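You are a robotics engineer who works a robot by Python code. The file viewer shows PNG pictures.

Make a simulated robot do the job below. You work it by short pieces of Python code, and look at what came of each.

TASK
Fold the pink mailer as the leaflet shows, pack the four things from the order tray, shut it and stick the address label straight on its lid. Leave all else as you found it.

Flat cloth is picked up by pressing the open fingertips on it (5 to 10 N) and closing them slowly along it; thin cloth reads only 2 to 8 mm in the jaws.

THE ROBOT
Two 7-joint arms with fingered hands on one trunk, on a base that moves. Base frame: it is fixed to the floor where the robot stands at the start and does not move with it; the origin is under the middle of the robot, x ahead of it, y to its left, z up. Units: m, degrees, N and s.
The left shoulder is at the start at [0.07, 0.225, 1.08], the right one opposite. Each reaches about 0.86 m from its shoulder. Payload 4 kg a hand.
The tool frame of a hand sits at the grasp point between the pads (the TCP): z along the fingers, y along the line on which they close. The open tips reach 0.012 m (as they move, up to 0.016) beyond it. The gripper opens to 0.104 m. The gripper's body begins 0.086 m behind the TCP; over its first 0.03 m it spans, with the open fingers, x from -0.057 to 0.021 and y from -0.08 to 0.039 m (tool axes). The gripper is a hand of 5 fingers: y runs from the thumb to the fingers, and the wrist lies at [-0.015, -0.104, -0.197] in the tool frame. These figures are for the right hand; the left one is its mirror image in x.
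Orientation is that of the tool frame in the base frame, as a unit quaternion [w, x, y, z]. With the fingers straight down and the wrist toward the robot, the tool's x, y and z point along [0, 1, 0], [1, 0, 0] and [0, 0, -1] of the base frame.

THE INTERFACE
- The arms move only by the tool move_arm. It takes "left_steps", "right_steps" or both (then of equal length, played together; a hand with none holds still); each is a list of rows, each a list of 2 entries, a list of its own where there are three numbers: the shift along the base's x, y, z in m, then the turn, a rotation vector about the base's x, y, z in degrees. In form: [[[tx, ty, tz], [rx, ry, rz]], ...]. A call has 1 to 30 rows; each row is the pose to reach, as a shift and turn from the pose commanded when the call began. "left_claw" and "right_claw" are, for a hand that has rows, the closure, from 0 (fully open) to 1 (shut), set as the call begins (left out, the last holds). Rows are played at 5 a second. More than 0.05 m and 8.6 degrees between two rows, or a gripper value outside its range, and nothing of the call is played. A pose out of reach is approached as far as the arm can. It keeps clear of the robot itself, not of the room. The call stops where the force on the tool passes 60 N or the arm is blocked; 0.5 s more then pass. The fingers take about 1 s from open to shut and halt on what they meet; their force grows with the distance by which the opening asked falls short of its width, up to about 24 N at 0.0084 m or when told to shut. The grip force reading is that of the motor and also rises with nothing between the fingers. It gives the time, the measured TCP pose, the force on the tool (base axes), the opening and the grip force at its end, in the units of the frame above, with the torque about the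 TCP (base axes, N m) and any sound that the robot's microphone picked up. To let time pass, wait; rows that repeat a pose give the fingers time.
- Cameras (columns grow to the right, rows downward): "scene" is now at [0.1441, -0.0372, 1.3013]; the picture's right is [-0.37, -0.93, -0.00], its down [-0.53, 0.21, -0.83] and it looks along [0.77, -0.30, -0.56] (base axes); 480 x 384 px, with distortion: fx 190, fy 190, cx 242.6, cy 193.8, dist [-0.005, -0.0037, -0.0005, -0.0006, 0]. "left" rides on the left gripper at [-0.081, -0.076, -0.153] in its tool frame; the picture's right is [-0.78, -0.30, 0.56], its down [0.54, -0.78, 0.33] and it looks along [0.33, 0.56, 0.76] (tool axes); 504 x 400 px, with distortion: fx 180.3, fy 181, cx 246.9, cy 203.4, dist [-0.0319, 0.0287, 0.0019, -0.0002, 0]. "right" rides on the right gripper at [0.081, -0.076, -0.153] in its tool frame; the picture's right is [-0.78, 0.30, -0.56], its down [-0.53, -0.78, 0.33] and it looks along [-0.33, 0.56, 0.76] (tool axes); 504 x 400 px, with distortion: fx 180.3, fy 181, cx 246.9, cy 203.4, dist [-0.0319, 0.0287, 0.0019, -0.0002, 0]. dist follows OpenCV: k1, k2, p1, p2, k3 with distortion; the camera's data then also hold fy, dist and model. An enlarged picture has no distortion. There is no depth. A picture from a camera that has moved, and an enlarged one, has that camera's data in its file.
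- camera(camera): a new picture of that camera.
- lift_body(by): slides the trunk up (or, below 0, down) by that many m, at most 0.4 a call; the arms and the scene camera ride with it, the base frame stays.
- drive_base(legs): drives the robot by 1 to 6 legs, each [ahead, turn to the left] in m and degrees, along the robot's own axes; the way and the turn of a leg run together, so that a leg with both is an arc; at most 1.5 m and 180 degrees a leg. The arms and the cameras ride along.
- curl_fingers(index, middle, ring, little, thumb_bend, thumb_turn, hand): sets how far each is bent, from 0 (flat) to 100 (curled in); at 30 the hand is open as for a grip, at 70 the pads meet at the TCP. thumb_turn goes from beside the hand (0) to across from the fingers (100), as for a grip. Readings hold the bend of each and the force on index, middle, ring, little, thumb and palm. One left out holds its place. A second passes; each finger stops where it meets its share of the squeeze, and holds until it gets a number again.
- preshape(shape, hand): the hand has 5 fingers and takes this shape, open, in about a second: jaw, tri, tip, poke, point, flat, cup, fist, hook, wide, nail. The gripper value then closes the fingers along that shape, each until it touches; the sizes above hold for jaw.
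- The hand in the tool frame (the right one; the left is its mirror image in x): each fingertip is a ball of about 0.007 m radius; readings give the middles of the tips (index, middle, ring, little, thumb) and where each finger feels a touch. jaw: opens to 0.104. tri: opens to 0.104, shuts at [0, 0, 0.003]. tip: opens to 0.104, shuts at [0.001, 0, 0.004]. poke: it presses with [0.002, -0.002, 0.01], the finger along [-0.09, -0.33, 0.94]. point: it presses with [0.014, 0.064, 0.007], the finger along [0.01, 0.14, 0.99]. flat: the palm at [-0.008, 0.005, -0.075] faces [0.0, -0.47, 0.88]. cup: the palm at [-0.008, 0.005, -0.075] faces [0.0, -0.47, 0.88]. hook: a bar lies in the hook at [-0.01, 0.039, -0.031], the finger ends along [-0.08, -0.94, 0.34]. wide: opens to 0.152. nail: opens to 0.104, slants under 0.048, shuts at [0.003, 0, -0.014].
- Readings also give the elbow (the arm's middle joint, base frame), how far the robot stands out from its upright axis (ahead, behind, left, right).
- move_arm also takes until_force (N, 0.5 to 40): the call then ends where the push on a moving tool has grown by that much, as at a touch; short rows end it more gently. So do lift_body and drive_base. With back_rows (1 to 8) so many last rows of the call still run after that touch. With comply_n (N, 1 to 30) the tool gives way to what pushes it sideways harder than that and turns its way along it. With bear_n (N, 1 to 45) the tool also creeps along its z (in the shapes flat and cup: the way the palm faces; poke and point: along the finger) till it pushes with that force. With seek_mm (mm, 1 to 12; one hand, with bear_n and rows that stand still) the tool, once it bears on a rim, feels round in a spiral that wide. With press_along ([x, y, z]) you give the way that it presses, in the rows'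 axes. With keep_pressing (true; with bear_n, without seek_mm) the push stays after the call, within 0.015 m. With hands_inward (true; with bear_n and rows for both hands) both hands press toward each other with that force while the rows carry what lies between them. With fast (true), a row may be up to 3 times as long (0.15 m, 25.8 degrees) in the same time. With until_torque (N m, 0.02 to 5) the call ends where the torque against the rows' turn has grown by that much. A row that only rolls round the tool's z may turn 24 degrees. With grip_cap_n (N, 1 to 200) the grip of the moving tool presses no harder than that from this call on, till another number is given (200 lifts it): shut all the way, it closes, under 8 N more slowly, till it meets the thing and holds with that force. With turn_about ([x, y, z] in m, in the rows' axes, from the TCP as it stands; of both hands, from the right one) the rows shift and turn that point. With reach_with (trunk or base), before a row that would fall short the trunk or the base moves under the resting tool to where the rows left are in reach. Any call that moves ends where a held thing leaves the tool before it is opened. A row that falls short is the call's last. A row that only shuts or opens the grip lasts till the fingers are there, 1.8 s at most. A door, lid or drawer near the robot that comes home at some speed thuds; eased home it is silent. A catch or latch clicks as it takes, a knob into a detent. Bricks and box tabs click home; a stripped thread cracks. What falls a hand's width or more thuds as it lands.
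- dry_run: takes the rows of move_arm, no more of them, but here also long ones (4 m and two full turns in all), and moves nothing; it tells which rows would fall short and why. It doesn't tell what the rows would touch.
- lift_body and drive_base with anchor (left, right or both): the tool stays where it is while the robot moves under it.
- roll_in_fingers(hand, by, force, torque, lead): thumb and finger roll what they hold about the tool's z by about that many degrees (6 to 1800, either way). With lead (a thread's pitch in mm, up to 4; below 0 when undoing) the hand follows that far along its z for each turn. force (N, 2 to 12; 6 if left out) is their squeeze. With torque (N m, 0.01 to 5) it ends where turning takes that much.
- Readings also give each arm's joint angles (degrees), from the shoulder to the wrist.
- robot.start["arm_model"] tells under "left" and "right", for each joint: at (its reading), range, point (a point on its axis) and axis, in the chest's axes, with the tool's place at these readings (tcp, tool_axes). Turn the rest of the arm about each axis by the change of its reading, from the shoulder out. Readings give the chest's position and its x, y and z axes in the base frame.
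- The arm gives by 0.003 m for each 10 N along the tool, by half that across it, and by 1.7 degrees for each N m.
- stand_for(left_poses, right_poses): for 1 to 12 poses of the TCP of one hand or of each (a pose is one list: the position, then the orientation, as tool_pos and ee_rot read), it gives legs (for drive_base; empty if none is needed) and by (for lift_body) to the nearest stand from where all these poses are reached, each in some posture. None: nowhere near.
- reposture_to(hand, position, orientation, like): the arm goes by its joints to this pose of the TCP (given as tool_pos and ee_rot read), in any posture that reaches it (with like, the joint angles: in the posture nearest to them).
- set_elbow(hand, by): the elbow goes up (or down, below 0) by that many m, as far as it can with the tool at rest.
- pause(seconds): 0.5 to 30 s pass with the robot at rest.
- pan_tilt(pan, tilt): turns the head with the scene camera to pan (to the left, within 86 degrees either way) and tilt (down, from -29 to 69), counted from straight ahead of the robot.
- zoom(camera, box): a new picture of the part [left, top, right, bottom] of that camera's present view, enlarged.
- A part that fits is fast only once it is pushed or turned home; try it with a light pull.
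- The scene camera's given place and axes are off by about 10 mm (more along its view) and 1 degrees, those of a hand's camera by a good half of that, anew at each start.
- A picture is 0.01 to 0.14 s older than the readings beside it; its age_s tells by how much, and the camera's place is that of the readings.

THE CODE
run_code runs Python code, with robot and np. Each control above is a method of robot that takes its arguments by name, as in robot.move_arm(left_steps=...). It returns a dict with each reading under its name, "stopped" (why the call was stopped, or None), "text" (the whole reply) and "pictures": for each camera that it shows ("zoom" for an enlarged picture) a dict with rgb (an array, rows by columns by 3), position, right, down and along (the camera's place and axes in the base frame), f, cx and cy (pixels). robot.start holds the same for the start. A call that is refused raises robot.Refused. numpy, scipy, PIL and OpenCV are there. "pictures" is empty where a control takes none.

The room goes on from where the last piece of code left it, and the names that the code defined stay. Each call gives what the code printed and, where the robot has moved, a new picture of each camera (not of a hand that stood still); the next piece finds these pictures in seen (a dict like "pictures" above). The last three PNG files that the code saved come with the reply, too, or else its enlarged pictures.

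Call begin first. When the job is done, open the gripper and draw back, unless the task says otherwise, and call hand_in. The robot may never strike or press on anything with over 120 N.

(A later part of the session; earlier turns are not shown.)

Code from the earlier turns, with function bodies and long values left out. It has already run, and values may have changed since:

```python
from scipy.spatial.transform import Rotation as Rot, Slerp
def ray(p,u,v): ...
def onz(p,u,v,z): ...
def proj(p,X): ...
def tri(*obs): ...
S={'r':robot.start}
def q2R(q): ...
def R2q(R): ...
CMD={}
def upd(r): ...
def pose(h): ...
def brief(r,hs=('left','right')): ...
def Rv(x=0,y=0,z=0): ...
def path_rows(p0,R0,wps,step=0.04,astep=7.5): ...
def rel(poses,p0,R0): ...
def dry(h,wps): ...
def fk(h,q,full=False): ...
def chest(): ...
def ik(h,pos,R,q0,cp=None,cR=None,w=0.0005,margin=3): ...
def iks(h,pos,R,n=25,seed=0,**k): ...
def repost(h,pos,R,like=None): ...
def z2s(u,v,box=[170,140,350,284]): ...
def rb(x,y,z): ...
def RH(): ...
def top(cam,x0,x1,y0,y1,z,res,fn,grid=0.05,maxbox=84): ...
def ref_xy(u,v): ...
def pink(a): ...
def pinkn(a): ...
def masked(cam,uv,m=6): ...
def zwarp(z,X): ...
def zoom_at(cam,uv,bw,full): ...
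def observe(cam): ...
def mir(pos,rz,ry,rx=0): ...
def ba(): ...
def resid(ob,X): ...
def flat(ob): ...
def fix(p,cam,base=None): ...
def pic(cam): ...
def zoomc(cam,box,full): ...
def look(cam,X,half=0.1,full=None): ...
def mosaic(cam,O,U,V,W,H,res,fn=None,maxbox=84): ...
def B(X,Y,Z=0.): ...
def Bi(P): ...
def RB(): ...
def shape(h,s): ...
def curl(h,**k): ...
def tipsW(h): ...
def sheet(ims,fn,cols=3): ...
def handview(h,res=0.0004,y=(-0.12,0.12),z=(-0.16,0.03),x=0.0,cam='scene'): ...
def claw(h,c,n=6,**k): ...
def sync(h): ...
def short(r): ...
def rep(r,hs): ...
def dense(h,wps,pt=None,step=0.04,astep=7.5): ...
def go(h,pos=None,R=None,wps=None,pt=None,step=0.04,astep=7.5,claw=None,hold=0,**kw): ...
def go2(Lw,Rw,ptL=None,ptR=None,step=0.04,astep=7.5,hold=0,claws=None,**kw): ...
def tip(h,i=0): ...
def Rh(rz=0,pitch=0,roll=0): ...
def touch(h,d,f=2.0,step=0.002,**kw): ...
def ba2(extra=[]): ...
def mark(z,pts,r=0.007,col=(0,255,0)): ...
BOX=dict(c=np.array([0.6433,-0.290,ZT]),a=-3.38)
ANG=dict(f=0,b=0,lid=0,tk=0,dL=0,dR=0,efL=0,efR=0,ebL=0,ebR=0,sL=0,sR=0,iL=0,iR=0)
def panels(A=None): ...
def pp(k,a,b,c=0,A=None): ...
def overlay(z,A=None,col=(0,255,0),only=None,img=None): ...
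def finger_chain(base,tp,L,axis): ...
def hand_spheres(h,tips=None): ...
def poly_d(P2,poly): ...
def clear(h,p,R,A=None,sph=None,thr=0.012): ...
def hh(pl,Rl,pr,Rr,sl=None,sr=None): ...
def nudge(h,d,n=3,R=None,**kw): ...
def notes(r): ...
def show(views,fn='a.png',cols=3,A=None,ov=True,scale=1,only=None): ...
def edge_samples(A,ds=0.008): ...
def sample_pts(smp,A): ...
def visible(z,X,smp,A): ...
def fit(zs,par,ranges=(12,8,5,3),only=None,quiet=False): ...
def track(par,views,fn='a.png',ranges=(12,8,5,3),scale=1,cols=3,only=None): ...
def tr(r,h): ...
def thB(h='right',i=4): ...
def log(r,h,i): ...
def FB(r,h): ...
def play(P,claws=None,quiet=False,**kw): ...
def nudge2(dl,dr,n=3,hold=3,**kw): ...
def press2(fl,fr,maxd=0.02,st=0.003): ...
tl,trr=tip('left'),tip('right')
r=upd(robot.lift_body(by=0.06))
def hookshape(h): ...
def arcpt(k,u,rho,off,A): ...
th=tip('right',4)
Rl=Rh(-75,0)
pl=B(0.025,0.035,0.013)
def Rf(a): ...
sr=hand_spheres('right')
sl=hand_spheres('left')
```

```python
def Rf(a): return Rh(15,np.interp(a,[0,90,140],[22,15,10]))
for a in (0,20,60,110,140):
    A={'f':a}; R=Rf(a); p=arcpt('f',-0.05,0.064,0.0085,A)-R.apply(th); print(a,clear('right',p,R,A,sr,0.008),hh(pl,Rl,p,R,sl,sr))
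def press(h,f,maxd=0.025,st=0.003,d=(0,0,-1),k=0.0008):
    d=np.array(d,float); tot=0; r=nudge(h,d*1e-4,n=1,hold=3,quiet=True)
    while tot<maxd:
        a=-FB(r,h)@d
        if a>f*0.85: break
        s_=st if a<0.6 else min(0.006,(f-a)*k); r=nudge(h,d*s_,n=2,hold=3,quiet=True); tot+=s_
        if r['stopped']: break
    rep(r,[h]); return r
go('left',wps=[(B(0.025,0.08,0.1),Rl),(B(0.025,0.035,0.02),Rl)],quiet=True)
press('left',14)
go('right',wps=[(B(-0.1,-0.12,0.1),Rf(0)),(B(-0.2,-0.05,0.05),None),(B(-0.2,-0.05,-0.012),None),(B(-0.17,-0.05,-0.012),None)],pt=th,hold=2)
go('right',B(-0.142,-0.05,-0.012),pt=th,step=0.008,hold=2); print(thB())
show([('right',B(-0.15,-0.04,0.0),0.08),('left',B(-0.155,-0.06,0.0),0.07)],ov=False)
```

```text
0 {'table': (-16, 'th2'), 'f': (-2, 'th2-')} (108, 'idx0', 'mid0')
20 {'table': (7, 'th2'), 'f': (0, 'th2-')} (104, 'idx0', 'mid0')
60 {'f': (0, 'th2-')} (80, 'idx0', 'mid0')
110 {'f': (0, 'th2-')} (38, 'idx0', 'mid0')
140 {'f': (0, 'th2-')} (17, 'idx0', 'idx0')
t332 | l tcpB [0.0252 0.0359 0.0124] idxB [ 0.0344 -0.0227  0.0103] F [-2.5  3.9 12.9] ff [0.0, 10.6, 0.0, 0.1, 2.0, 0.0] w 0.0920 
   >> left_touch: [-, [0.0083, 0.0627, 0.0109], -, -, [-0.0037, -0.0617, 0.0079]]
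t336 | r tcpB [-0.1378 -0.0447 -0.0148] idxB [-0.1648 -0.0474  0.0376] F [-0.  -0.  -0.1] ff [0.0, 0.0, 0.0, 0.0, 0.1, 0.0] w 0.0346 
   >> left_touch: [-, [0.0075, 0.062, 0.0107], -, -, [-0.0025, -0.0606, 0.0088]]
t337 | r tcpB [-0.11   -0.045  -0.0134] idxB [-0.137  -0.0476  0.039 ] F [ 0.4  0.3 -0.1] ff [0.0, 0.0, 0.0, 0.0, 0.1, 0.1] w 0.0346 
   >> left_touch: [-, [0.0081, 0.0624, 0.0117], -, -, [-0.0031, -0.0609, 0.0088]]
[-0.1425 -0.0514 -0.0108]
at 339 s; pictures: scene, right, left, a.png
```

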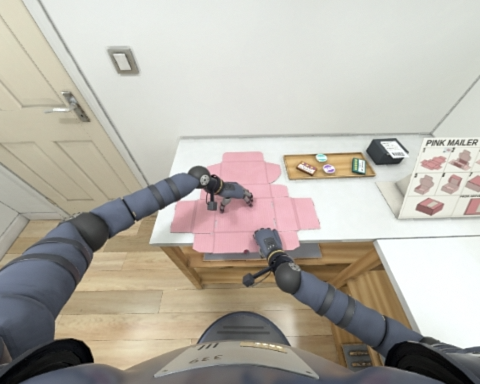

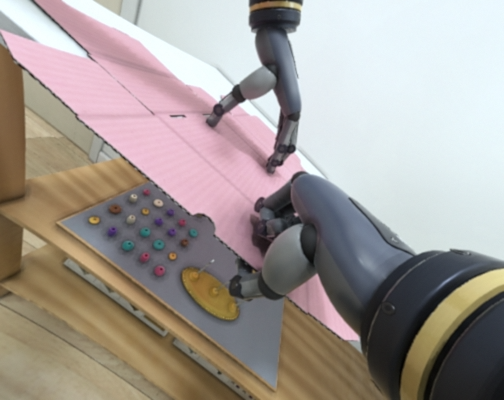

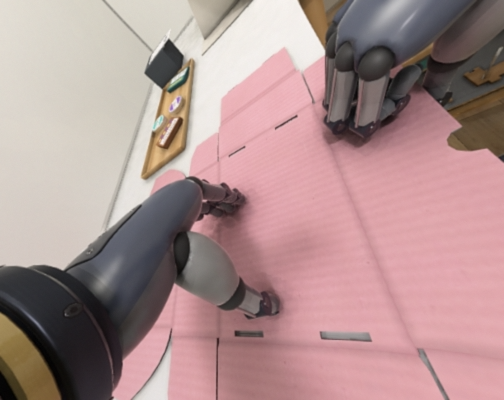

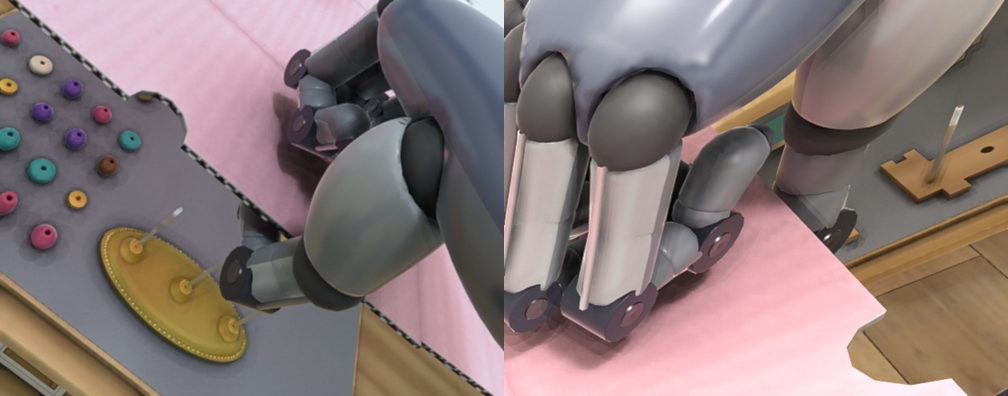

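```python
def arc(h,k,u,rho,angs,Rfun,pt,off=0.0085,key=None,sub=5,**kw):
    key=key or k; out=None
    a0=ANG[key]
    for a in angs:
        n=max(1,int(np.ceil(abs(a-a0)/sub)))
        wps=[(arcpt(k,u,rho(b) if callable(rho) else rho,off,{key:b}),Rfun(b)) for b in np.linspace(a0,a,n+1)[1:]]
        r=go(h,wps=wps,pt=pt,hold=3,quiet=True,**kw); ANG[key]=a0=a
        F=FB(r,h); o,uu,v,nn,_=panels()[k]; oh='left' if h=='right' else 'right'
        print(a,'Fn %.1f Fv %.1f'%(-F@nn,F@v),'ff',r[h+'_finger forces'],'| other',FB(r,oh).round(1),r['stopped'] or '')
        if short(r) or np.linalg.norm(F)>12: break
    return r
ANG['f']=0
r=arc('right','f',-0.05,0.064,[8,20,35,50,70,90],Rf,th)
zs=track(['x','y','a','f'],[('scene',B(0.0,0,0),0.3),('left',B(-0.07,-0.04,0.03),0.14),('right',B(-0.07,0.04,0.03),0.14)])
```

```text
8 Fn 1.9 Fv -0.3 ff [0.1, 0.0, 0.1, 0.0, 1.6, 0.0] | other [-2.   3.2 13.2] 
20 Fn 3.2 Fv -0.3 ff [0.0, 0.0, 0.1, 0.1, 3.2, 0.0] | other [-2.1  2.  15.1] 
35 Fn 5.0 Fv -0.2 ff [0.0, 0.0, 0.0, 0.0, 4.8, 0.0] | other [-0.8  1.8 17.5] 
50 Fn 5.2 Fv -0.3 ff [0.1, 0.1, 0.0, 0.0, 5.1, 0.0] | other [ 0.8  1.3 16.2] 
70 Fn 4.3 Fv -1.5 ff [0.0, 0.0, 0.0, 0.0, 4.3, 0.0] | other [ 1.1  1.8 15.5] 
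90 Fn 4.0 Fv -2.5 ff [0.0, 0.0, 0.0, 0.0, 4.1, 0.0] | other [ 1.   1.7 13.9] 
fit n=372 med=0.55px {'x': 552.8, 'y': -293.4, 'a': -0.5, 'f': 86.8}
at 353 s; pictures: scene, right, a.png
```

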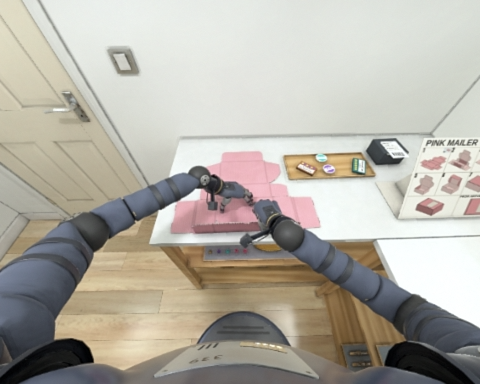

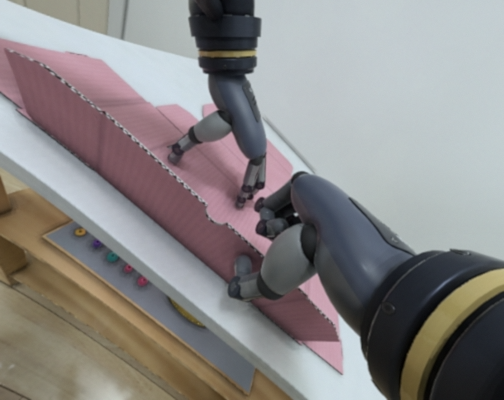

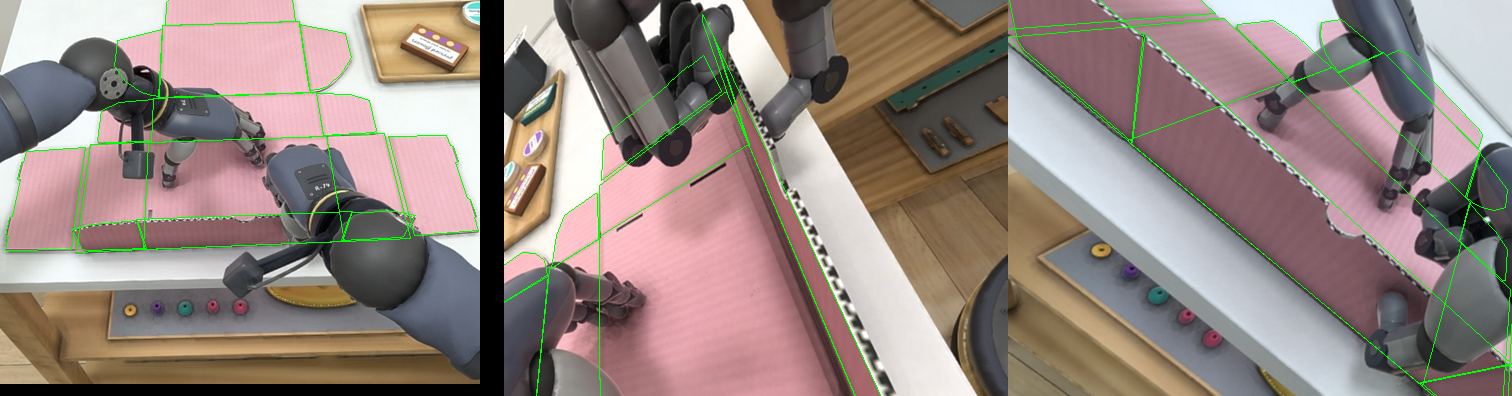

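```python
ANG['f']=90
r=arc('right','f',-0.05,0.064,[105,120],Rf,th)
zs=track(['f'],[('scene',B(0.0,0,0),0.3),('left',B(-0.07,-0.04,0.03),0.14),('right',B(-0.07,0.04,0.03),0.14)],fn=None)
ANG['f']=120
r=arc('right','f',-0.05,0.064,[108,98,90,82,74],Rf,th)
ANG['f']=85
zs=track(['x','y','a','f'],[('scene',B(0.0,0,0),0.3),('left',B(-0.07,-0.04,0.03),0.14),('right',B(-0.07,0.04,0.03),0.14)],ranges=(20,12,8,5,3))
```

```text
105 Fn 3.6 Fv -1.6 ff [0.1, 0.1, 0.0, 0.0, 3.6, 0.1] | other [ 2.4  0.2 12.6] 
120 Fn 4.1 Fv -1.4 ff [0.0, 0.0, 0.1, 0.1, 4.1, 0.0] | other [ 3.4 -0.6 12.3] 
fit n=346 med=0.50px {'f': 122.1}
108 Fn 1.6 Fv 0.6 ff [0.0, 0.0, 0.0, 0.1, 1.6, 0.0] | other [ 2.9 -0.2 12.7] 
98 Fn 0.7 Fv 0.3 ff [0.0, 0.0, 0.1, 0.0, 0.9, 0.0] | other [ 1.3  0.4 12.7] 
90 Fn 0.2 Fv -0.2 ff [0.0, 0.0, 0.1, 0.0, 0.3, 0.0] | other [ 1.9 -0.1 12.9] 
82 Fn -0.1 Fv -0.1 ff [0.1, 0.0, 0.0, 0.0, 0.0, 0.0] | other [ 1.5  0.5 13.3] 
74 Fn -0.1 Fv 0.1 ff [0.0, 0.2, 0.1, 0.0, 0.0, 0.0] | other [ 1.6  0.4 13. ] 
fit n=373 med=0.57px {'x': 551.9, 'y': -293.4, 'a': -0.6, 'f': 87.2}
at 369 s; pictures: scene, right, a.png
```

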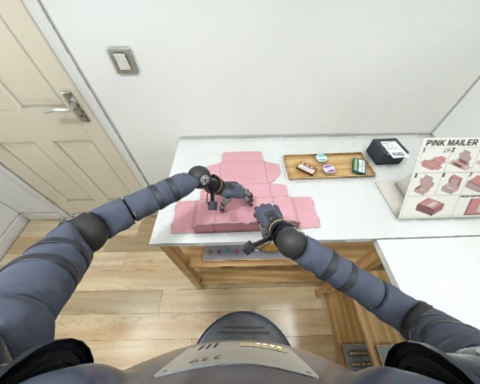

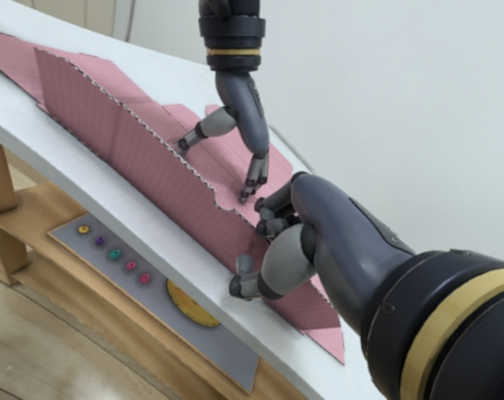

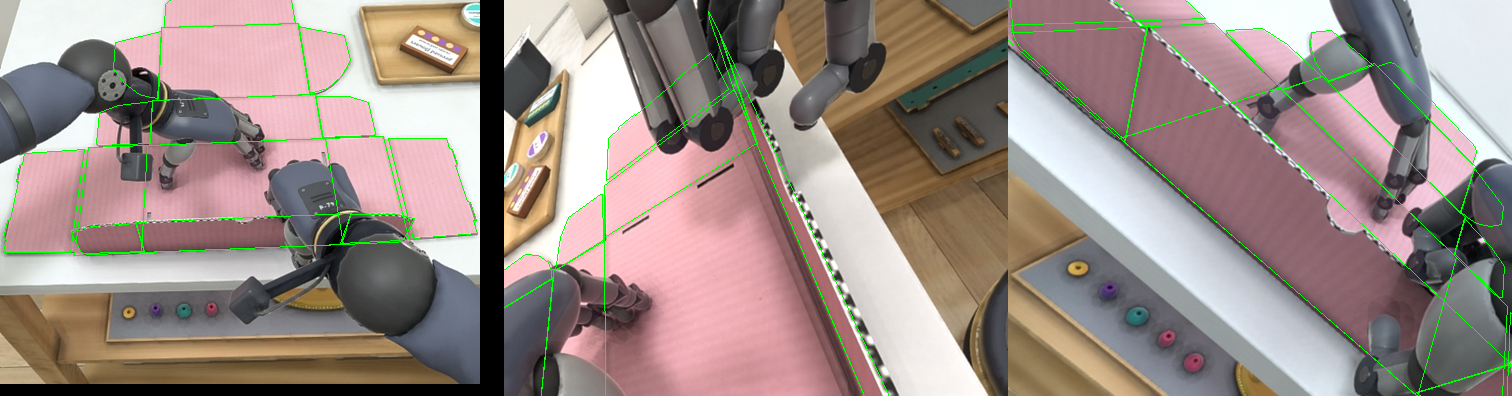

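```python
ANG['f']=80
r=arc('right','f',-0.05,0.064,[110,122.5],Rf,th)
r=arc('right','f',-0.05,0.064,[82],Rf,th)
go('right',wps=[(CMD['right'][0]+[-0.003,0,0.045],None),(B(-0.13,-0.16,0.16),Rh(15,10))],quiet=True)
ANG['f']=89
for i in range(2):
    zs=track(['x','y','a','f'],[('scene',B(0.0,0,0),0.3),('left',B(-0.07,-0.04,0.03),0.14),('right',B(-0.07,0.0,0.03),0.18)],ranges=(8,5,3),fn='a.png' if i else None)
    if i==0: upd(robot.pause(seconds=20))
```

```text
110 Fn 2.0 Fv -0.7 ff [0.0, 0.0, 0.0, 0.0, 1.7, 0.0] | other [ 1.7  0.1 13. ] 
122.5 Fn 3.6 Fv -0.7 ff [0.0, 0.0, 0.0, 0.1, 3.4, 0.0] | other [ 2.1  0.7 12.5] 
82 Fn 0.3 Fv 0.2 ff [0.0, 0.0, 0.0, 0.0, 0.0, 0.1] | other [ 1.5  0.6 13.2] 
fit n=532 med=0.48px {'x': 551.3, 'y': -292.8, 'a': -0.8, 'f': 93.4}
fit n=535 med=0.49px {'x': 551.6, 'y': -293.0, 'a': -0.7, 'f': 93.5}
at 403 s; pictures: scene, right, a.png
```

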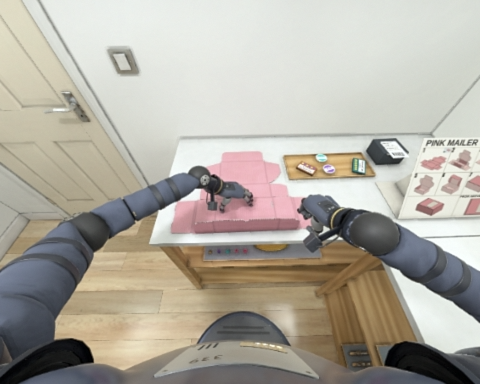

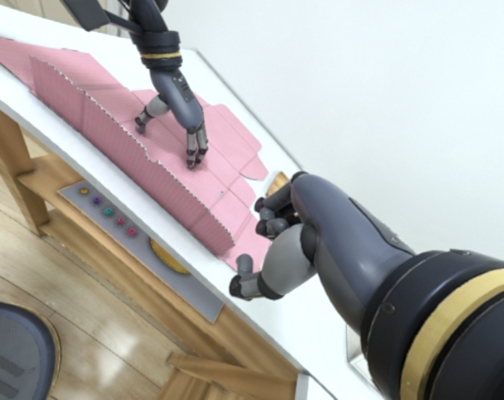

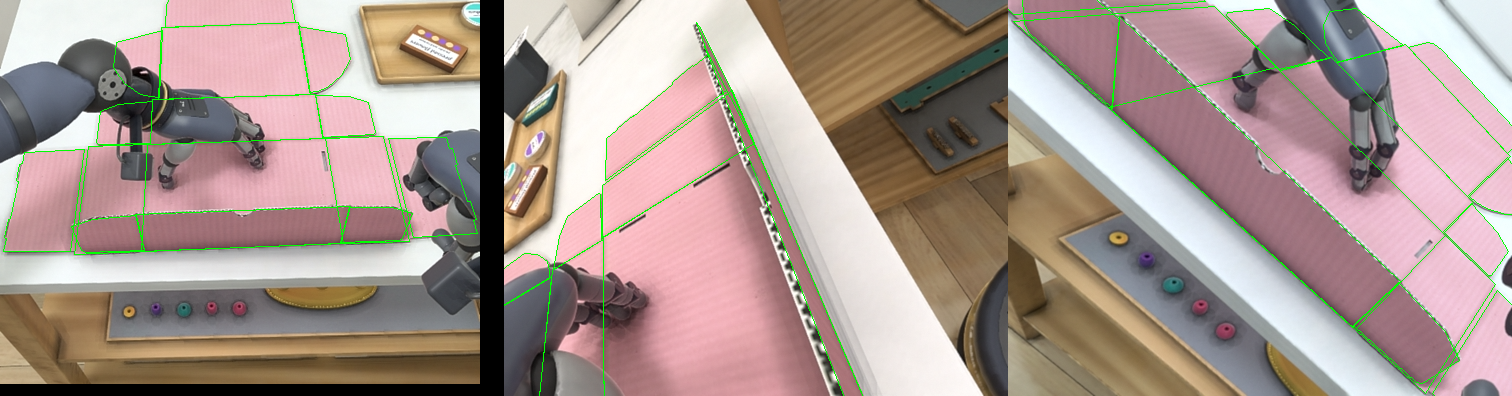

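```python
go('left',wps=[(CMD['left'][0]+[0,0,0.10],None),(B(0.15,0.27,0.14),Rh(-75,10))],quiet=True)
hookshape('left'); shape('right','tri'); claw('right',0.45)
zs=track(['x','y','a','f'],[('scene',B(0.0,0,0),0.3),('right',B(-0.07,0.0,0.03),0.18)],ranges=(8,5,3),fn=None)
g=pp('f',0.0,0.048)
go('right',wps=[(g+[0,0,0.08],Rh(0,-3)),(g,None)],hold=2)
r=claw('right',1.0,n=8,grip_cap_n=12); print(r['right_fingertips'])
show([('scene',B(-0.05,0,0.03),0.15),('right',g,0.06)],ov=False)
```

```text
left nail [30.0, 90.0, 94.0, 92.0, 34.0, 97.0] [[0.0001, 0.058, 0.0016], [0.0085, -0.0041, -0.0425], [0.0238, -0.0072, -0.0538], [0.0372, -0.0075, -0.0565], [0.0002, -0.0591, 0.0021]] 0.0984
left [82.0, 93.0, 95.0, 96.0, 42.0, 100.0] [[-0.0056, 0.0005, -0.0282], [0.0093, -0.0038, -0.0471], [0.0247, -0.0069, -0.055], [0.0362, -0.0077, -0.0612], [0.0001, -0.0278, -0.0152]] [0.0, 0.1, 0.0, 0.0, 0.0, 0.0]
left [97.0, 93.0, 95.0, 96.0, 42.0, 100.0] [[-0.0052, -0.0105, -0.0526], [0.0093, -0.0038, -0.0471], [0.0247, -0.0069, -0.055], [0.0362, -0.0077, -0.0612], [0.0001, -0.0278, -0.0152]] [0.1, 0.0, 0.0, 0.0, 0.0, 0.1]
right tri [32.0, 33.0, 95.0, 96.0, 33.0, 97.0] [[0.0096, 0.0558, 0.0037], [-0.0097, 0.0551, 0.0028], [-0.0246, -0.0073, -0.0552], [-0.0358, -0.0083, -0.0615], [0.0013, -0.0586, 0.0021]] 0.0995
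right claw 0.45 w 0.057 [48.0, 48.0, 95.0, 96.0, 48.0, 100.0] [0.0094, 0.0348, 0.0037] [0.0003, -0.0373, 0.0028] [0.0, 0.0, 0.0, 0.0, 0.0, 0.0] [0.2, -0.2, 0.7]
fit n=491 med=0.47px {'x': 551.8, 'y': -292.6, 'a': -0.8, 'f': 93.4}
t420 | r tcpB [-0.0752  0.0006  0.0507] idxB [-0.0406  0.0101  0.0451] F [0.6 0.2 1.2] ff [0.0, 0.0, 1.7, 0.1, 0.0, 0.0] w 0.0570 
   >> right_touch: [-, -, [-0.0265, 0.0022, -0.0307], -, -]
right claw 1.0 w 0.0 [70.0, 71.0, 100.0, 100.0, 68.0, 100.0] [0.0094, 0.0018, 0.0044] [0.0003, -0.0106, 0.0031] [9.3, 3.0, 0.0, 0.1, 12.5, 0.0] [0.5, 0.3, 0.9]
   >> right_touch: [[0.0086, -0.0025, 0.0038], [-0.0086, -0.0029, 0.0034], -, -, [0.0005, -0.0063, 0.0032]]
[[0.0094, 0.0018, 0.0044], [-0.0093, 0.0036, 0.0027], [-0.0256, -0.0062, -0.0652], [-0.0365, -0.0059, -0.0703], [0.0003, -0.0106, 0.0031]]
at 423 s; pictures: scene, right, left, a.png
```

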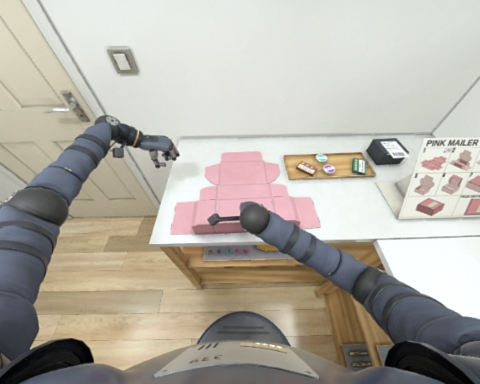

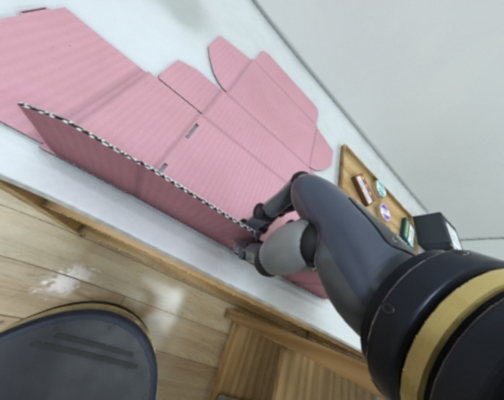

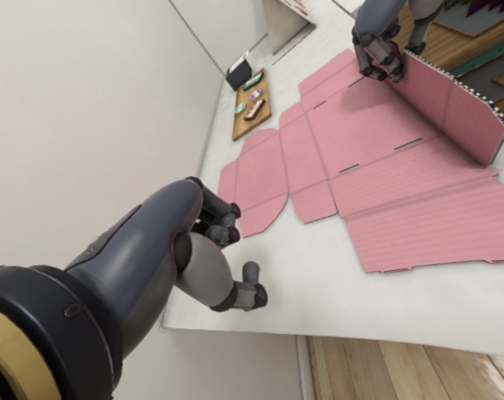

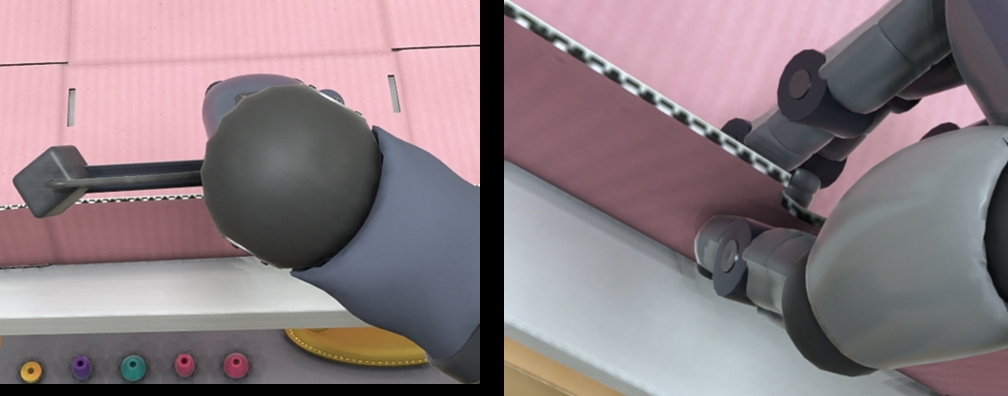

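```python
G0=[CMD['right'][0].copy(),CMD['right'][1]]
def liftpose(dz):
    t=np.arcsin(dz/0.456); return G0[0]+RB().apply([0.456*(1-np.cos(t))+0.05*np.sin(t),0,dz]), Rot.from_rotvec(RB().apply([0,t*0.6,0]))*G0[1]
r=go('right',wps=[liftpose(d) for d in(0.02,0.04,0.06)],step=0.01,hold=4)
r=go('right',wps=[liftpose(d) for d in(0.08,0.1,0.12)],step=0.01,hold=4)
show([('scene',B(0.1,0,0.05),0.3),('left',B(0.2,0.1,0.02),0.15)],ov=False,scale=1.3)
```

```text
t426 | r tcpB [-0.0651 -0.0001  0.1082] idxB [-0.0648  0.0088  0.1037] F [-0.1  0.1 -0.4] ff [10.3, 2.5, 0.0, 0.0, 12.7, 0.0] w 0.0000 
   >> right_touch: [[0.0085, -0.0033, 0.0042], [-0.0093, -0.0014, 0.0028], -, -, [0.0003, -0.007, 0.0026]]
t429 | r tcpB [-0.0444  0.0011  0.1681] idxB [-0.0439  0.0097  0.164 ] F [-0.  -0.3 -0.2] ff [9.6, 2.5, 0.0, 0.0, 12.2, 0.0] w 0.0000 
   >> right_touch: [[0.008, -0.003, 0.0042], [-0.0084, -0.0023, 0.0034], -, -, [-0.0002, -0.0057, 0.0024]]
at 429 s; pictures: scene, right, a.png
```

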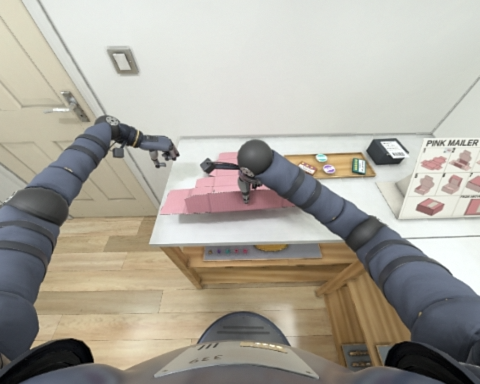

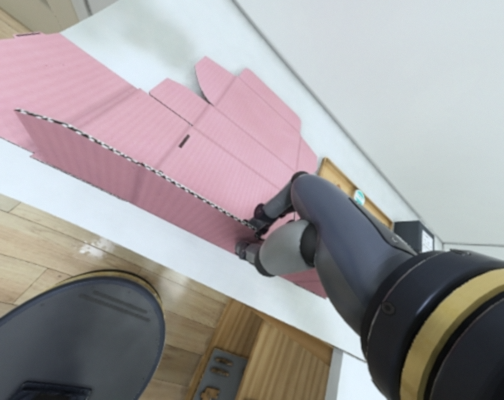

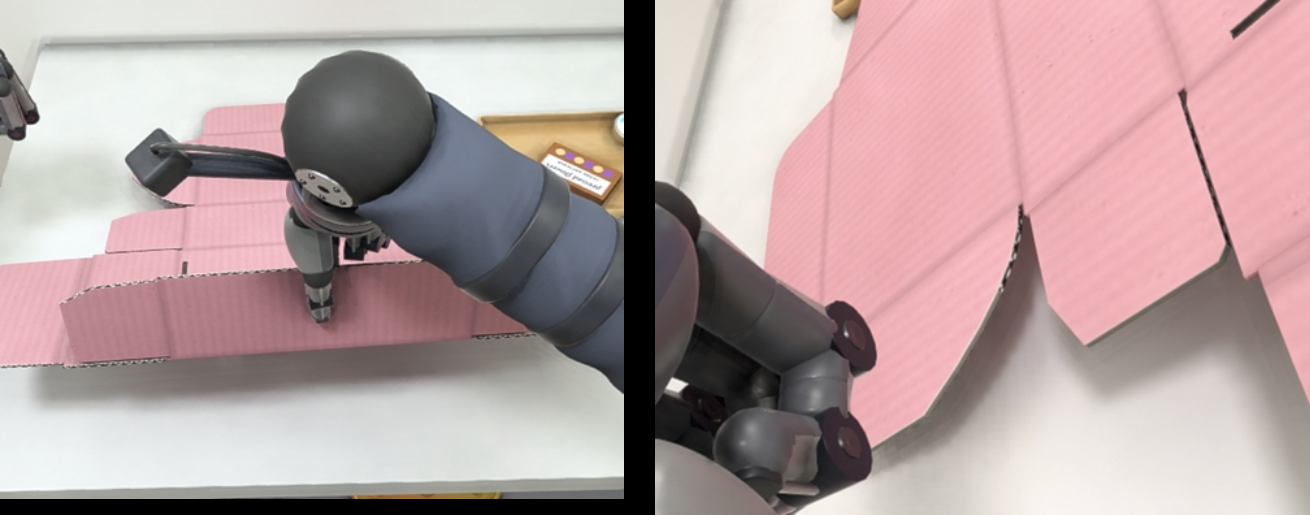

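```python
go('left',B(0.29,0.25,0.11),Rh(-85,15),quiet=True)
zl=look('left',B(0.23,0.15,0.03),0.1); zr=look('right',B(0.23,0.15,0.03),0.1); zsn=look('scene',B(0.23,0.15,0.03),0.1)
sheet([zl['rgb'],zr['rgb'],zsn['rgb']],'a.png')
```

```text
>> left hand out of reach, approached as far as the arm can: row 1 (row 1: the arm is stretched; short by 0.009 m and 1.0 degrees)
   >> right_touch: [[0.0095, -0.0028, 0.0037], [-0.0092, -0.0018, 0.0044], -, -, [0.0003, -0.0051, 0.0037]]
at 430 s; pictures: scene, left, a.png
```

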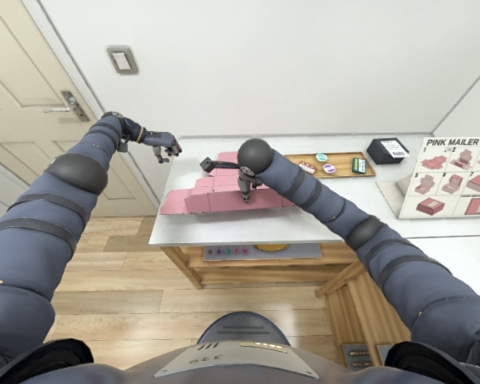

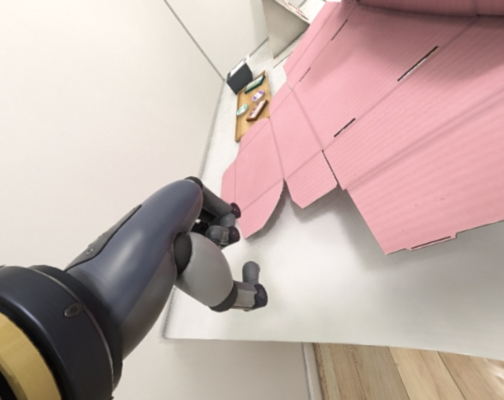

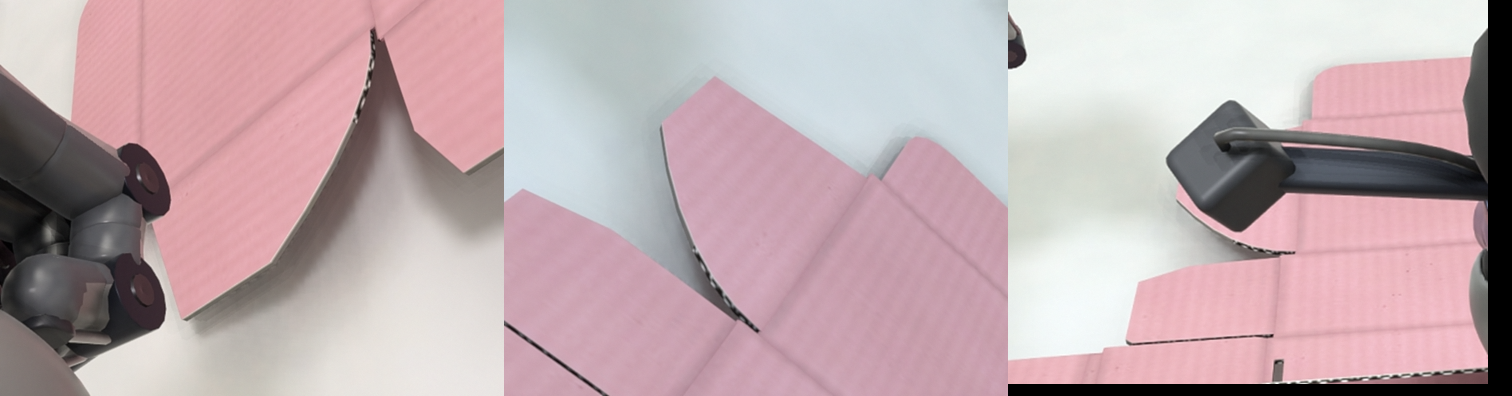

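```python
for n,a,b in (('d_near',(273,259),(661-504,126)),('d_far',(186,318),(715-504,77)),('ear',(464,171),(523-504,189)),('notch',(373,30),(760-504,330))):
    X,e=tri((zl,*a),(zr,*b)); print(n,Bi(X),e)
print(S['r']['stands out'],S['r']['left_joint angles'],S['r']['right_joint angles'])
r=upd(robot.drive_base(legs=[[0.09,0]],anchor='both')); rep(r,['left','right']); print(r['robot x, y, heading'],r['left_joint angles'],r['right_joint angles'])
for h in CMD: sync(h)
```

```text
d_near [0.2157 0.1872 0.0389] [0.0003, 0.0003]
d_far [0.267  0.1898 0.026 ] [0.0008, 0.0008]
ear [0.1351 0.1952 0.0597] [0.0004, 0.0004]
notch [0.159  0.1166 0.0526] [0.0002, 0.0002]
[0.757, 0.27, 0.466, 0.353] [75.6, 18.7, -52.5, 6.5, 104.8, -81.9, -96.0] [50.2, 13.1, -54.8, 107.1, 30.2, -108.7, 59.2]
t431 | l tcpB [0.1756 0.2662 0.1344] idxB [0.1665 0.281  0.1909] F [ 0.1  0.9 -0.1] ff [0.0, 0.0, 0.0, 0.0, 0.0, 0.1] w 0.0339 | r tcpB [-0.0461  0.0004  0.1677] idxB [-0.045   0.0085  0.1639] F [ 0.1 -0.7 -1.5] ff [8.7, 3.0, 0.0, 0.0, 11.4, 0.0] w 0.0000 
   >> right_touch: [[0.0085, -0.0031, 0.0046], [-0.0094, -0.0021, 0.0044], -, -, [0.0001, -0.0041, 0.0036]]
   >> cut short: leg 1
[0.0243, -0.2513, -3.6] [77.4, 16.7, -48.3, 1.1, 100.3, -82.9, -98.6] [50.1, 13.0, -54.8, 107.6, 30.3, -109.2, 59.4]
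at 431 s; pictures: scene
```

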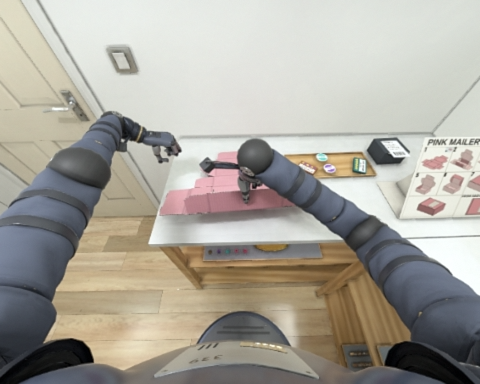

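```python
thl=tip('left',4); sl=hand_spheres('left')
def Alid(b): return {'b':b,'lid':np.interp(b,[0,35,120],[0,13,11]),'dL':np.interp(b,[0,35,120],[0,22,19])}
def lidpt(b): return pp('dL',0.064,0.055,-0.0085,Alid(b))
def Rlid(b,yaw,pitch,fr):
    A=Alid(b); return RB()*Rv(y=-(A['b']+A['lid'])*fr)*RB().inv()*Rh(yaw,pitch)
q0=np.array([60,25,-50,60,70,-70,-50.])
for b in (0,20,40,60,80,100):
    best=[]
    for yaw in (-55,-70,-85,-100):
      for pitch in (25,35,45):
        for fr in (0.4,0.6,0.8):
            R=Rlid(b,yaw,pitch,fr); p=lidpt(b)+[0,0,0.03 if b==0 else 0]-R.apply(thl)
            C,r_,nm=sl; m=np.array([not n.startswith('th2') for n in nm])
            cl=clear('left',p-[0,0,0.03 if b==0 else 0],R,Alid(b),(C[m],r_[m],[n for n,k in zip(nm,m) if k]),0.05)
            if b==0: cl.pop('table',None)
            wr=p+R.apply([.015,-.104,-.197]); dist=np.linalg.norm(wr-(chest()[0]+chest()[1]@[0.07,0.225,0]))
            k=min(cl,key=lambda k:cl[k][0]); best.append((cl[k][0],round(dist,2),yaw,pitch,fr,k,cl[k][1]))
    best=[x for x in best if x[1]<=0.62]; best.sort(key=lambda x:-x[0]); print(b,best[:4])
```

```text
0 []
20 [(6, np.float64(0.62), -55, 35, 0.8, 'dL', 'th1-'), (4, np.float64(0.61), -55, 25, 0.8, 'dL', 'th1-'), (3, np.float64(0.61), -55, 25, 0.6, 'dL', 'th1-'), (2, np.float64(0.62), -55, 25, 0.4, 'dL', 'th1-')]
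40 [(9, np.float64(0.6), -55, 45, 0.8, 'dL', 'rng1+'), (9, np.float64(0.6), -85, 35, 0.8, 'dL', 'th1-'), (9, np.float64(0.62), -100, 35, 0.8, 'dL', 'th1-'), (8, np.float64(0.59), -70, 35, 0.8, 'dL', 'th1-')]
60 [(10, np.float64(0.59), -100, 45, 0.8, 'dL', 'rng1+'), (9, np.float64(0.55), -85, 35, 0.8, 'dL', 'th1-'), (9, np.float64(0.55), -100, 35, 0.8, 'dL', 'th1-'), (7, np.float64(0.58), -55, 45, 0.8, 'dL', 'rng1+')]
80 [(9, np.float64(0.5), -100, 35, 0.8, 'dL', 'th1-'), (8, np.float64(0.53), -100, 45, 0.8, 'dL', 'rng1+'), (7, np.float64(0.51), -85, 35, 0.8, 'dL', 'rng1+'), (6, np.float64(0.47), -100, 25, 0.8, 'dL', 'th1-')]
100 [(7, np.float64(0.46), -100, 35, 0.8, 'dL', 'rng1+'), (6, np.float64(0.44), -100, 25, 0.8, 'dL', 'th1-'), (6, np.float64(0.49), -100, 45, 0.8, 'dL', 'rng1+'), (5, np.float64(0.46), -85, 25, 0.8, 'dL', 'rng1+')]
at 431 s; pictures: none, as the robot has not moved
```

```python
go('left',B(0.17,0.27,0.12),Rh(-50,30),quiet=True)
r=upd(robot.set_elbow(hand='right',by=0.12)); print(r['right_joint angles'],r['right_elbow']); notes(r)
r=upd(robot.lift_body(by=-0.06,anchor='both')); print(r['chest position']); notes(r)
r=upd(robot.drive_base(legs=[[0.05,0]],anchor='both')); rep(r,['left','right']); print(r['robot x, y, heading'],r['left_joint angles'],r['right_joint angles'])
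for h in CMD: sync(h)
zl=look('left',B(0.23,0.15,0.03),0.1); zr=look('right',B(0.23,0.15,0.03),0.1)
sheet([zl['rgb'],zr['rgb']],'a.png')
```

```text
[74.0, 22.1, -82.1, 107.5, 51.8, -91.9, 79.4] [0.3746, -0.6065, 1.1732]
   >> right_touch: [[0.0085, -0.0037, 0.0041], [-0.0087, -0.0023, 0.0035], -, -, [-0.0001, -0.0048, 0.0024]]
[0.0223, -0.2524, 1.1959]
   >> right_touch: [[0.0075, -0.0031, 0.0038], [-0.0096, -0.0025, 0.0037], -, -, [0.0003, -0.0054, 0.0032]]
t438 | l tcpB [0.1701 0.2689 0.1197] idxB [0.1439 0.291  0.1679] F [0.2 0.2 0. ] ff [0.0, 0.0, 0.1, 0.0, 0.0, 0.1] w 0.0339 | r tcpB [-0.0457  0.0019  0.1682] idxB [-0.0449  0.0106  0.1636] F [ 0.  -0.8 -0.6] ff [10.2, 3.2, 0.1, 0.1, 13.5, 0.0] w 0.0000 
   >> right_touch: [[0.0084, -0.003, 0.0027], [-0.0094, -0.0025, 0.0038], -, -, [0.0, -0.0048, 0.0031]]
[0.0742, -0.2566, -3.5] [34.2, 46.7, -24.7, 81.9, 99.4, -49.0, -51.2] [78.7, 22.0, -77.6, 117.9, 59.0, -101.6, 86.3]
at 438 s; pictures: scene, left, a.png
```

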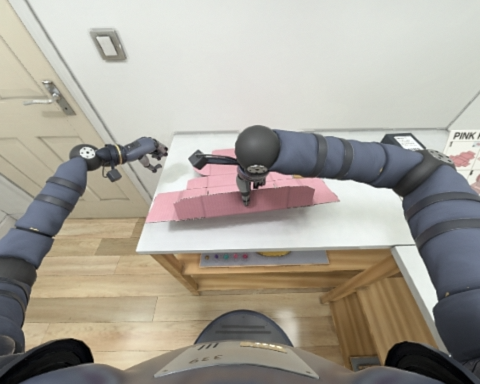

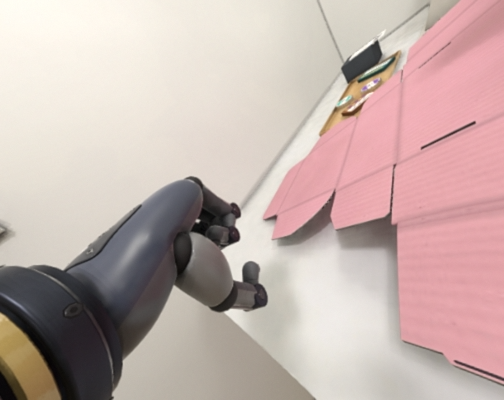

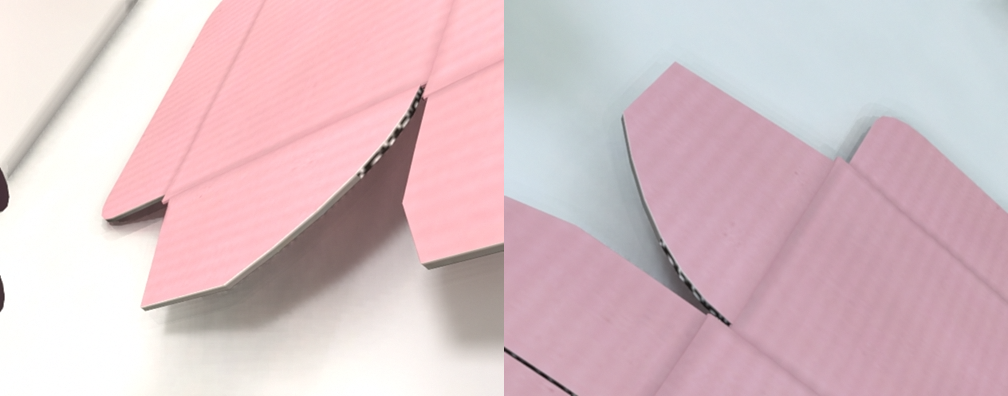

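```python
dn,e=tri((zl,229,285),(zr,622-504,117)); df,e2=tri((zl,143,305),(zr,675-504,62)); print(Bi(dn),Bi(df),e,e2)
tgt=Bi(dn)+[0.002,-0.019,0]; tgt[2]=0.022
Rl=Rh(-68,28); fw=np.array([np.cos(np.radians(-68)),np.sin(np.radians(-68)),0])
go('left',wps=[(B(*(tgt-0.075*fw+[0,0,0.06])),Rl),(B(*(tgt-0.075*fw)),None)],pt=thl,hold=2)
go('left',B(*tgt),pt=thl,step=0.008,hold=2); print(thB('left'))
show([('left',B(*tgt),0.08),('right',B(*tgt),0.1)],ov=False)
```

```text
[0.2087 0.1987 0.0373] [0.2597 0.2032 0.0263] [0.0013, 0.0013] [0.0009, 0.0009]
t440 | l tcpB [0.1925 0.22   0.0216] idxB [0.1749 0.2477 0.0708] F [ 0.1 -0.2 -0. ] ff [0.0, 0.0, 0.0, 0.0, 0.0, 0.0] w 0.0339 
   >> right_touch: [[0.0075, -0.0027, 0.0032], [-0.0091, -0.0019, 0.0043], -, -, [-0.0006, -0.0047, 0.0028]]
t442 | l tcpB [0.223  0.1518 0.0211] idxB [0.2054 0.1795 0.0703] F [ 0.3  0.4 -0.2] ff [0.0, 0.0, 0.0, 0.0, 0.1, 0.1] w 0.0340 
   >> right_touch: [[0.0085, -0.0025, 0.0029], [-0.01, -0.0008, 0.0042], -, -, [-0.0005, -0.0049, 0.0029]]
[0.2101 0.1818 0.0214]
at 442 s; pictures: scene, left, a.png
```

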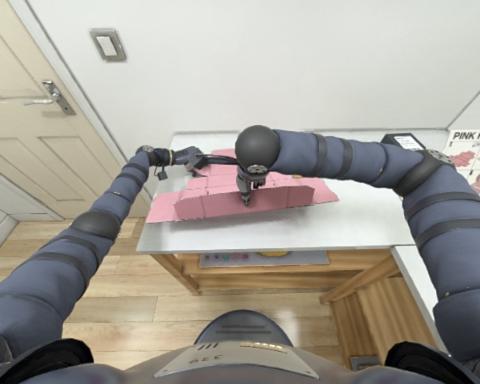

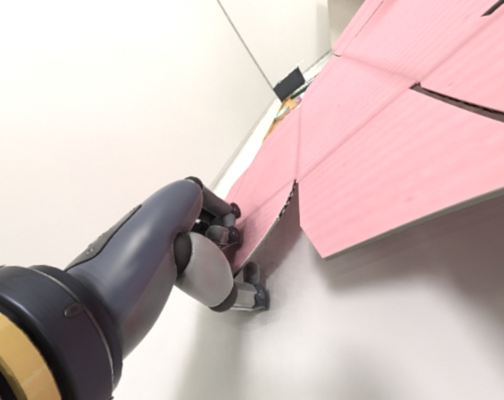

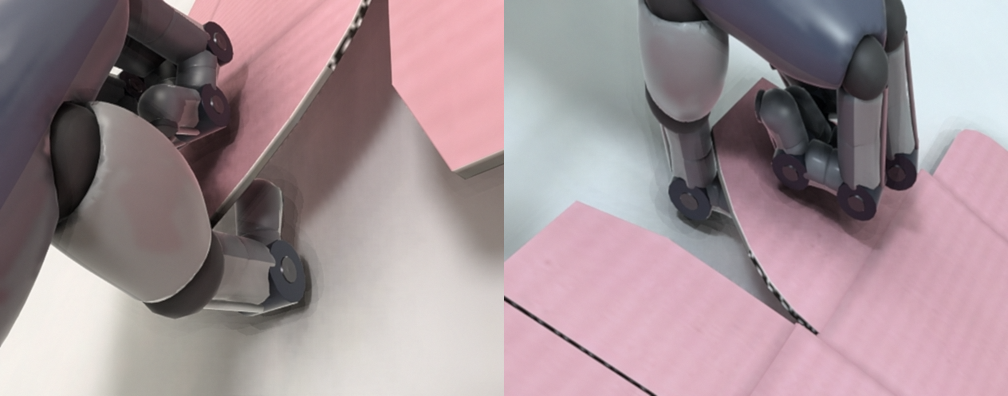

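```python
r=go('right',wps=[liftpose(d) for d in(0.1,0.08,0.06,0.04)],step=0.01,hold=3)
a=look('left',B(*tgt),0.08)['rgb']; b=look('right',B(*tgt),0.12)['rgb']
r=go('right',wps=[liftpose(d) for d in(0.02,0.003)],step=0.006,hold=3)
sheet([a,b,look('left',B(*tgt),0.08)['rgb'],look('right',B(*tgt),0.12)['rgb']],'a.png',4)
```

```text
t445 | r tcpB [-0.068  -0.0013  0.0876] idxB [-0.0668  0.0074  0.0832] F [ 0.5 -0.2 -0.8] ff [10.9, 2.7, 0.1, 0.1, 13.2, 0.1] w 0.0000 
   >> right_touch: [[0.0078, -0.003, 0.0043], [-0.0103, -0.0022, 0.004], -, -, [-0.0007, -0.0049, 0.0034]]
t447 | r tcpB [-0.0757 -0.0005  0.0509] idxB [-0.0742  0.0082  0.0465] F [0.1 0.3 0.2] ff [10.5, 2.8, 0.1, 0.0, 12.9, 0.0] w 0.0000 
   >> left_touch: [-, -, -, -, [-0.002, -0.0254, -0.0211]]
   >> right_touch: [[0.0078, -0.0032, 0.0038], [-0.0091, -0.0028, 0.0034], -, -, [0.0004, -0.0058, 0.003]]
at 447 s; pictures: scene, right
```

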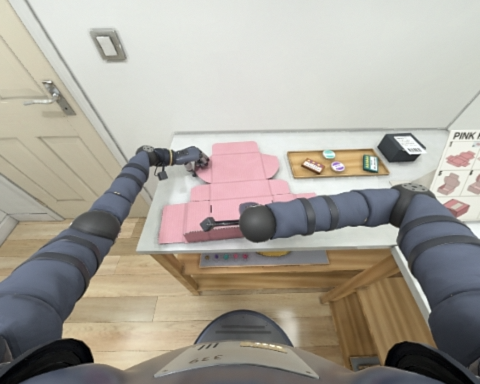

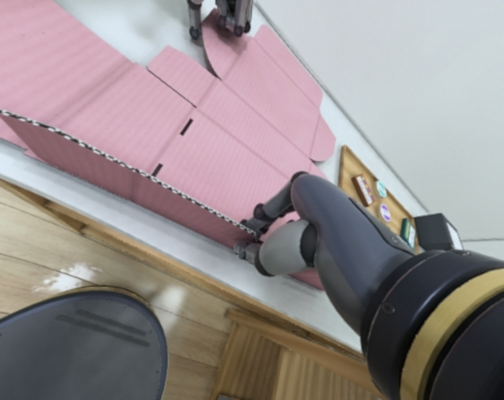

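```python
r=claw('right',0.6,n=6,grip_cap_n=200)
go('right',wps=[(CMD['right'][0]+[0,0,0.07],None),(B(-0.02,-0.06,0.13),Rh(75,0))],quiet=True)
shape('right','jaw')
BOX['a']=4; BOX['c'][:2]=[0.552,-0.287]; ANG.update(b=6,lid=2,dL=3)
zs=track(['x','y','a','f','b','lid','dL'],[('scene',B(0.06,0,0),0.33),('left',B(0.1,0.1,0.0),0.12),('right',B(0.05,0.1,0.0),0.2)],ranges=(25,16,10,6,3))
print(thB('left'),S['r']['right_joint angles'])
```

```text
right claw 0.6 w 0.0432 [54.0, 54.0, 95.0, 96.0, 52.0, 100.0] [0.0099, 0.0278, 0.0036] [0.0003, -0.029, 0.0028] [0.1, 0.0, 0.0, 0.0, 0.0, 0.1] [0.7, -0.2, -0.7]
   >> left_touch: [-, -, -, -, [-0.0024, -0.0252, -0.0204]]
right jaw [31.0, 31.0, 36.0, 40.0, 34.0, 98.0] [[0.0058, 0.0571, 0.0034], [-0.0107, 0.0578, 0.0039], [-0.0276, 0.0512, 0.0025], [-0.044, 0.0491, -0.0151], [0.0007, -0.0591, 0.0015]] 0.0968
fit n=453 med=0.53px {'x': 551.1, 'y': -283.6, 'a': 2.9, 'f': 87.7, 'b': 12.9, 'lid': -8.0, 'dL': 8.1}
[0.2208 0.1578 0.0219] [78.6, 46.1, -85.3, 111.9, 90.5, -53.2, -15.4]
at 456 s; pictures: scene, right, a.png
```

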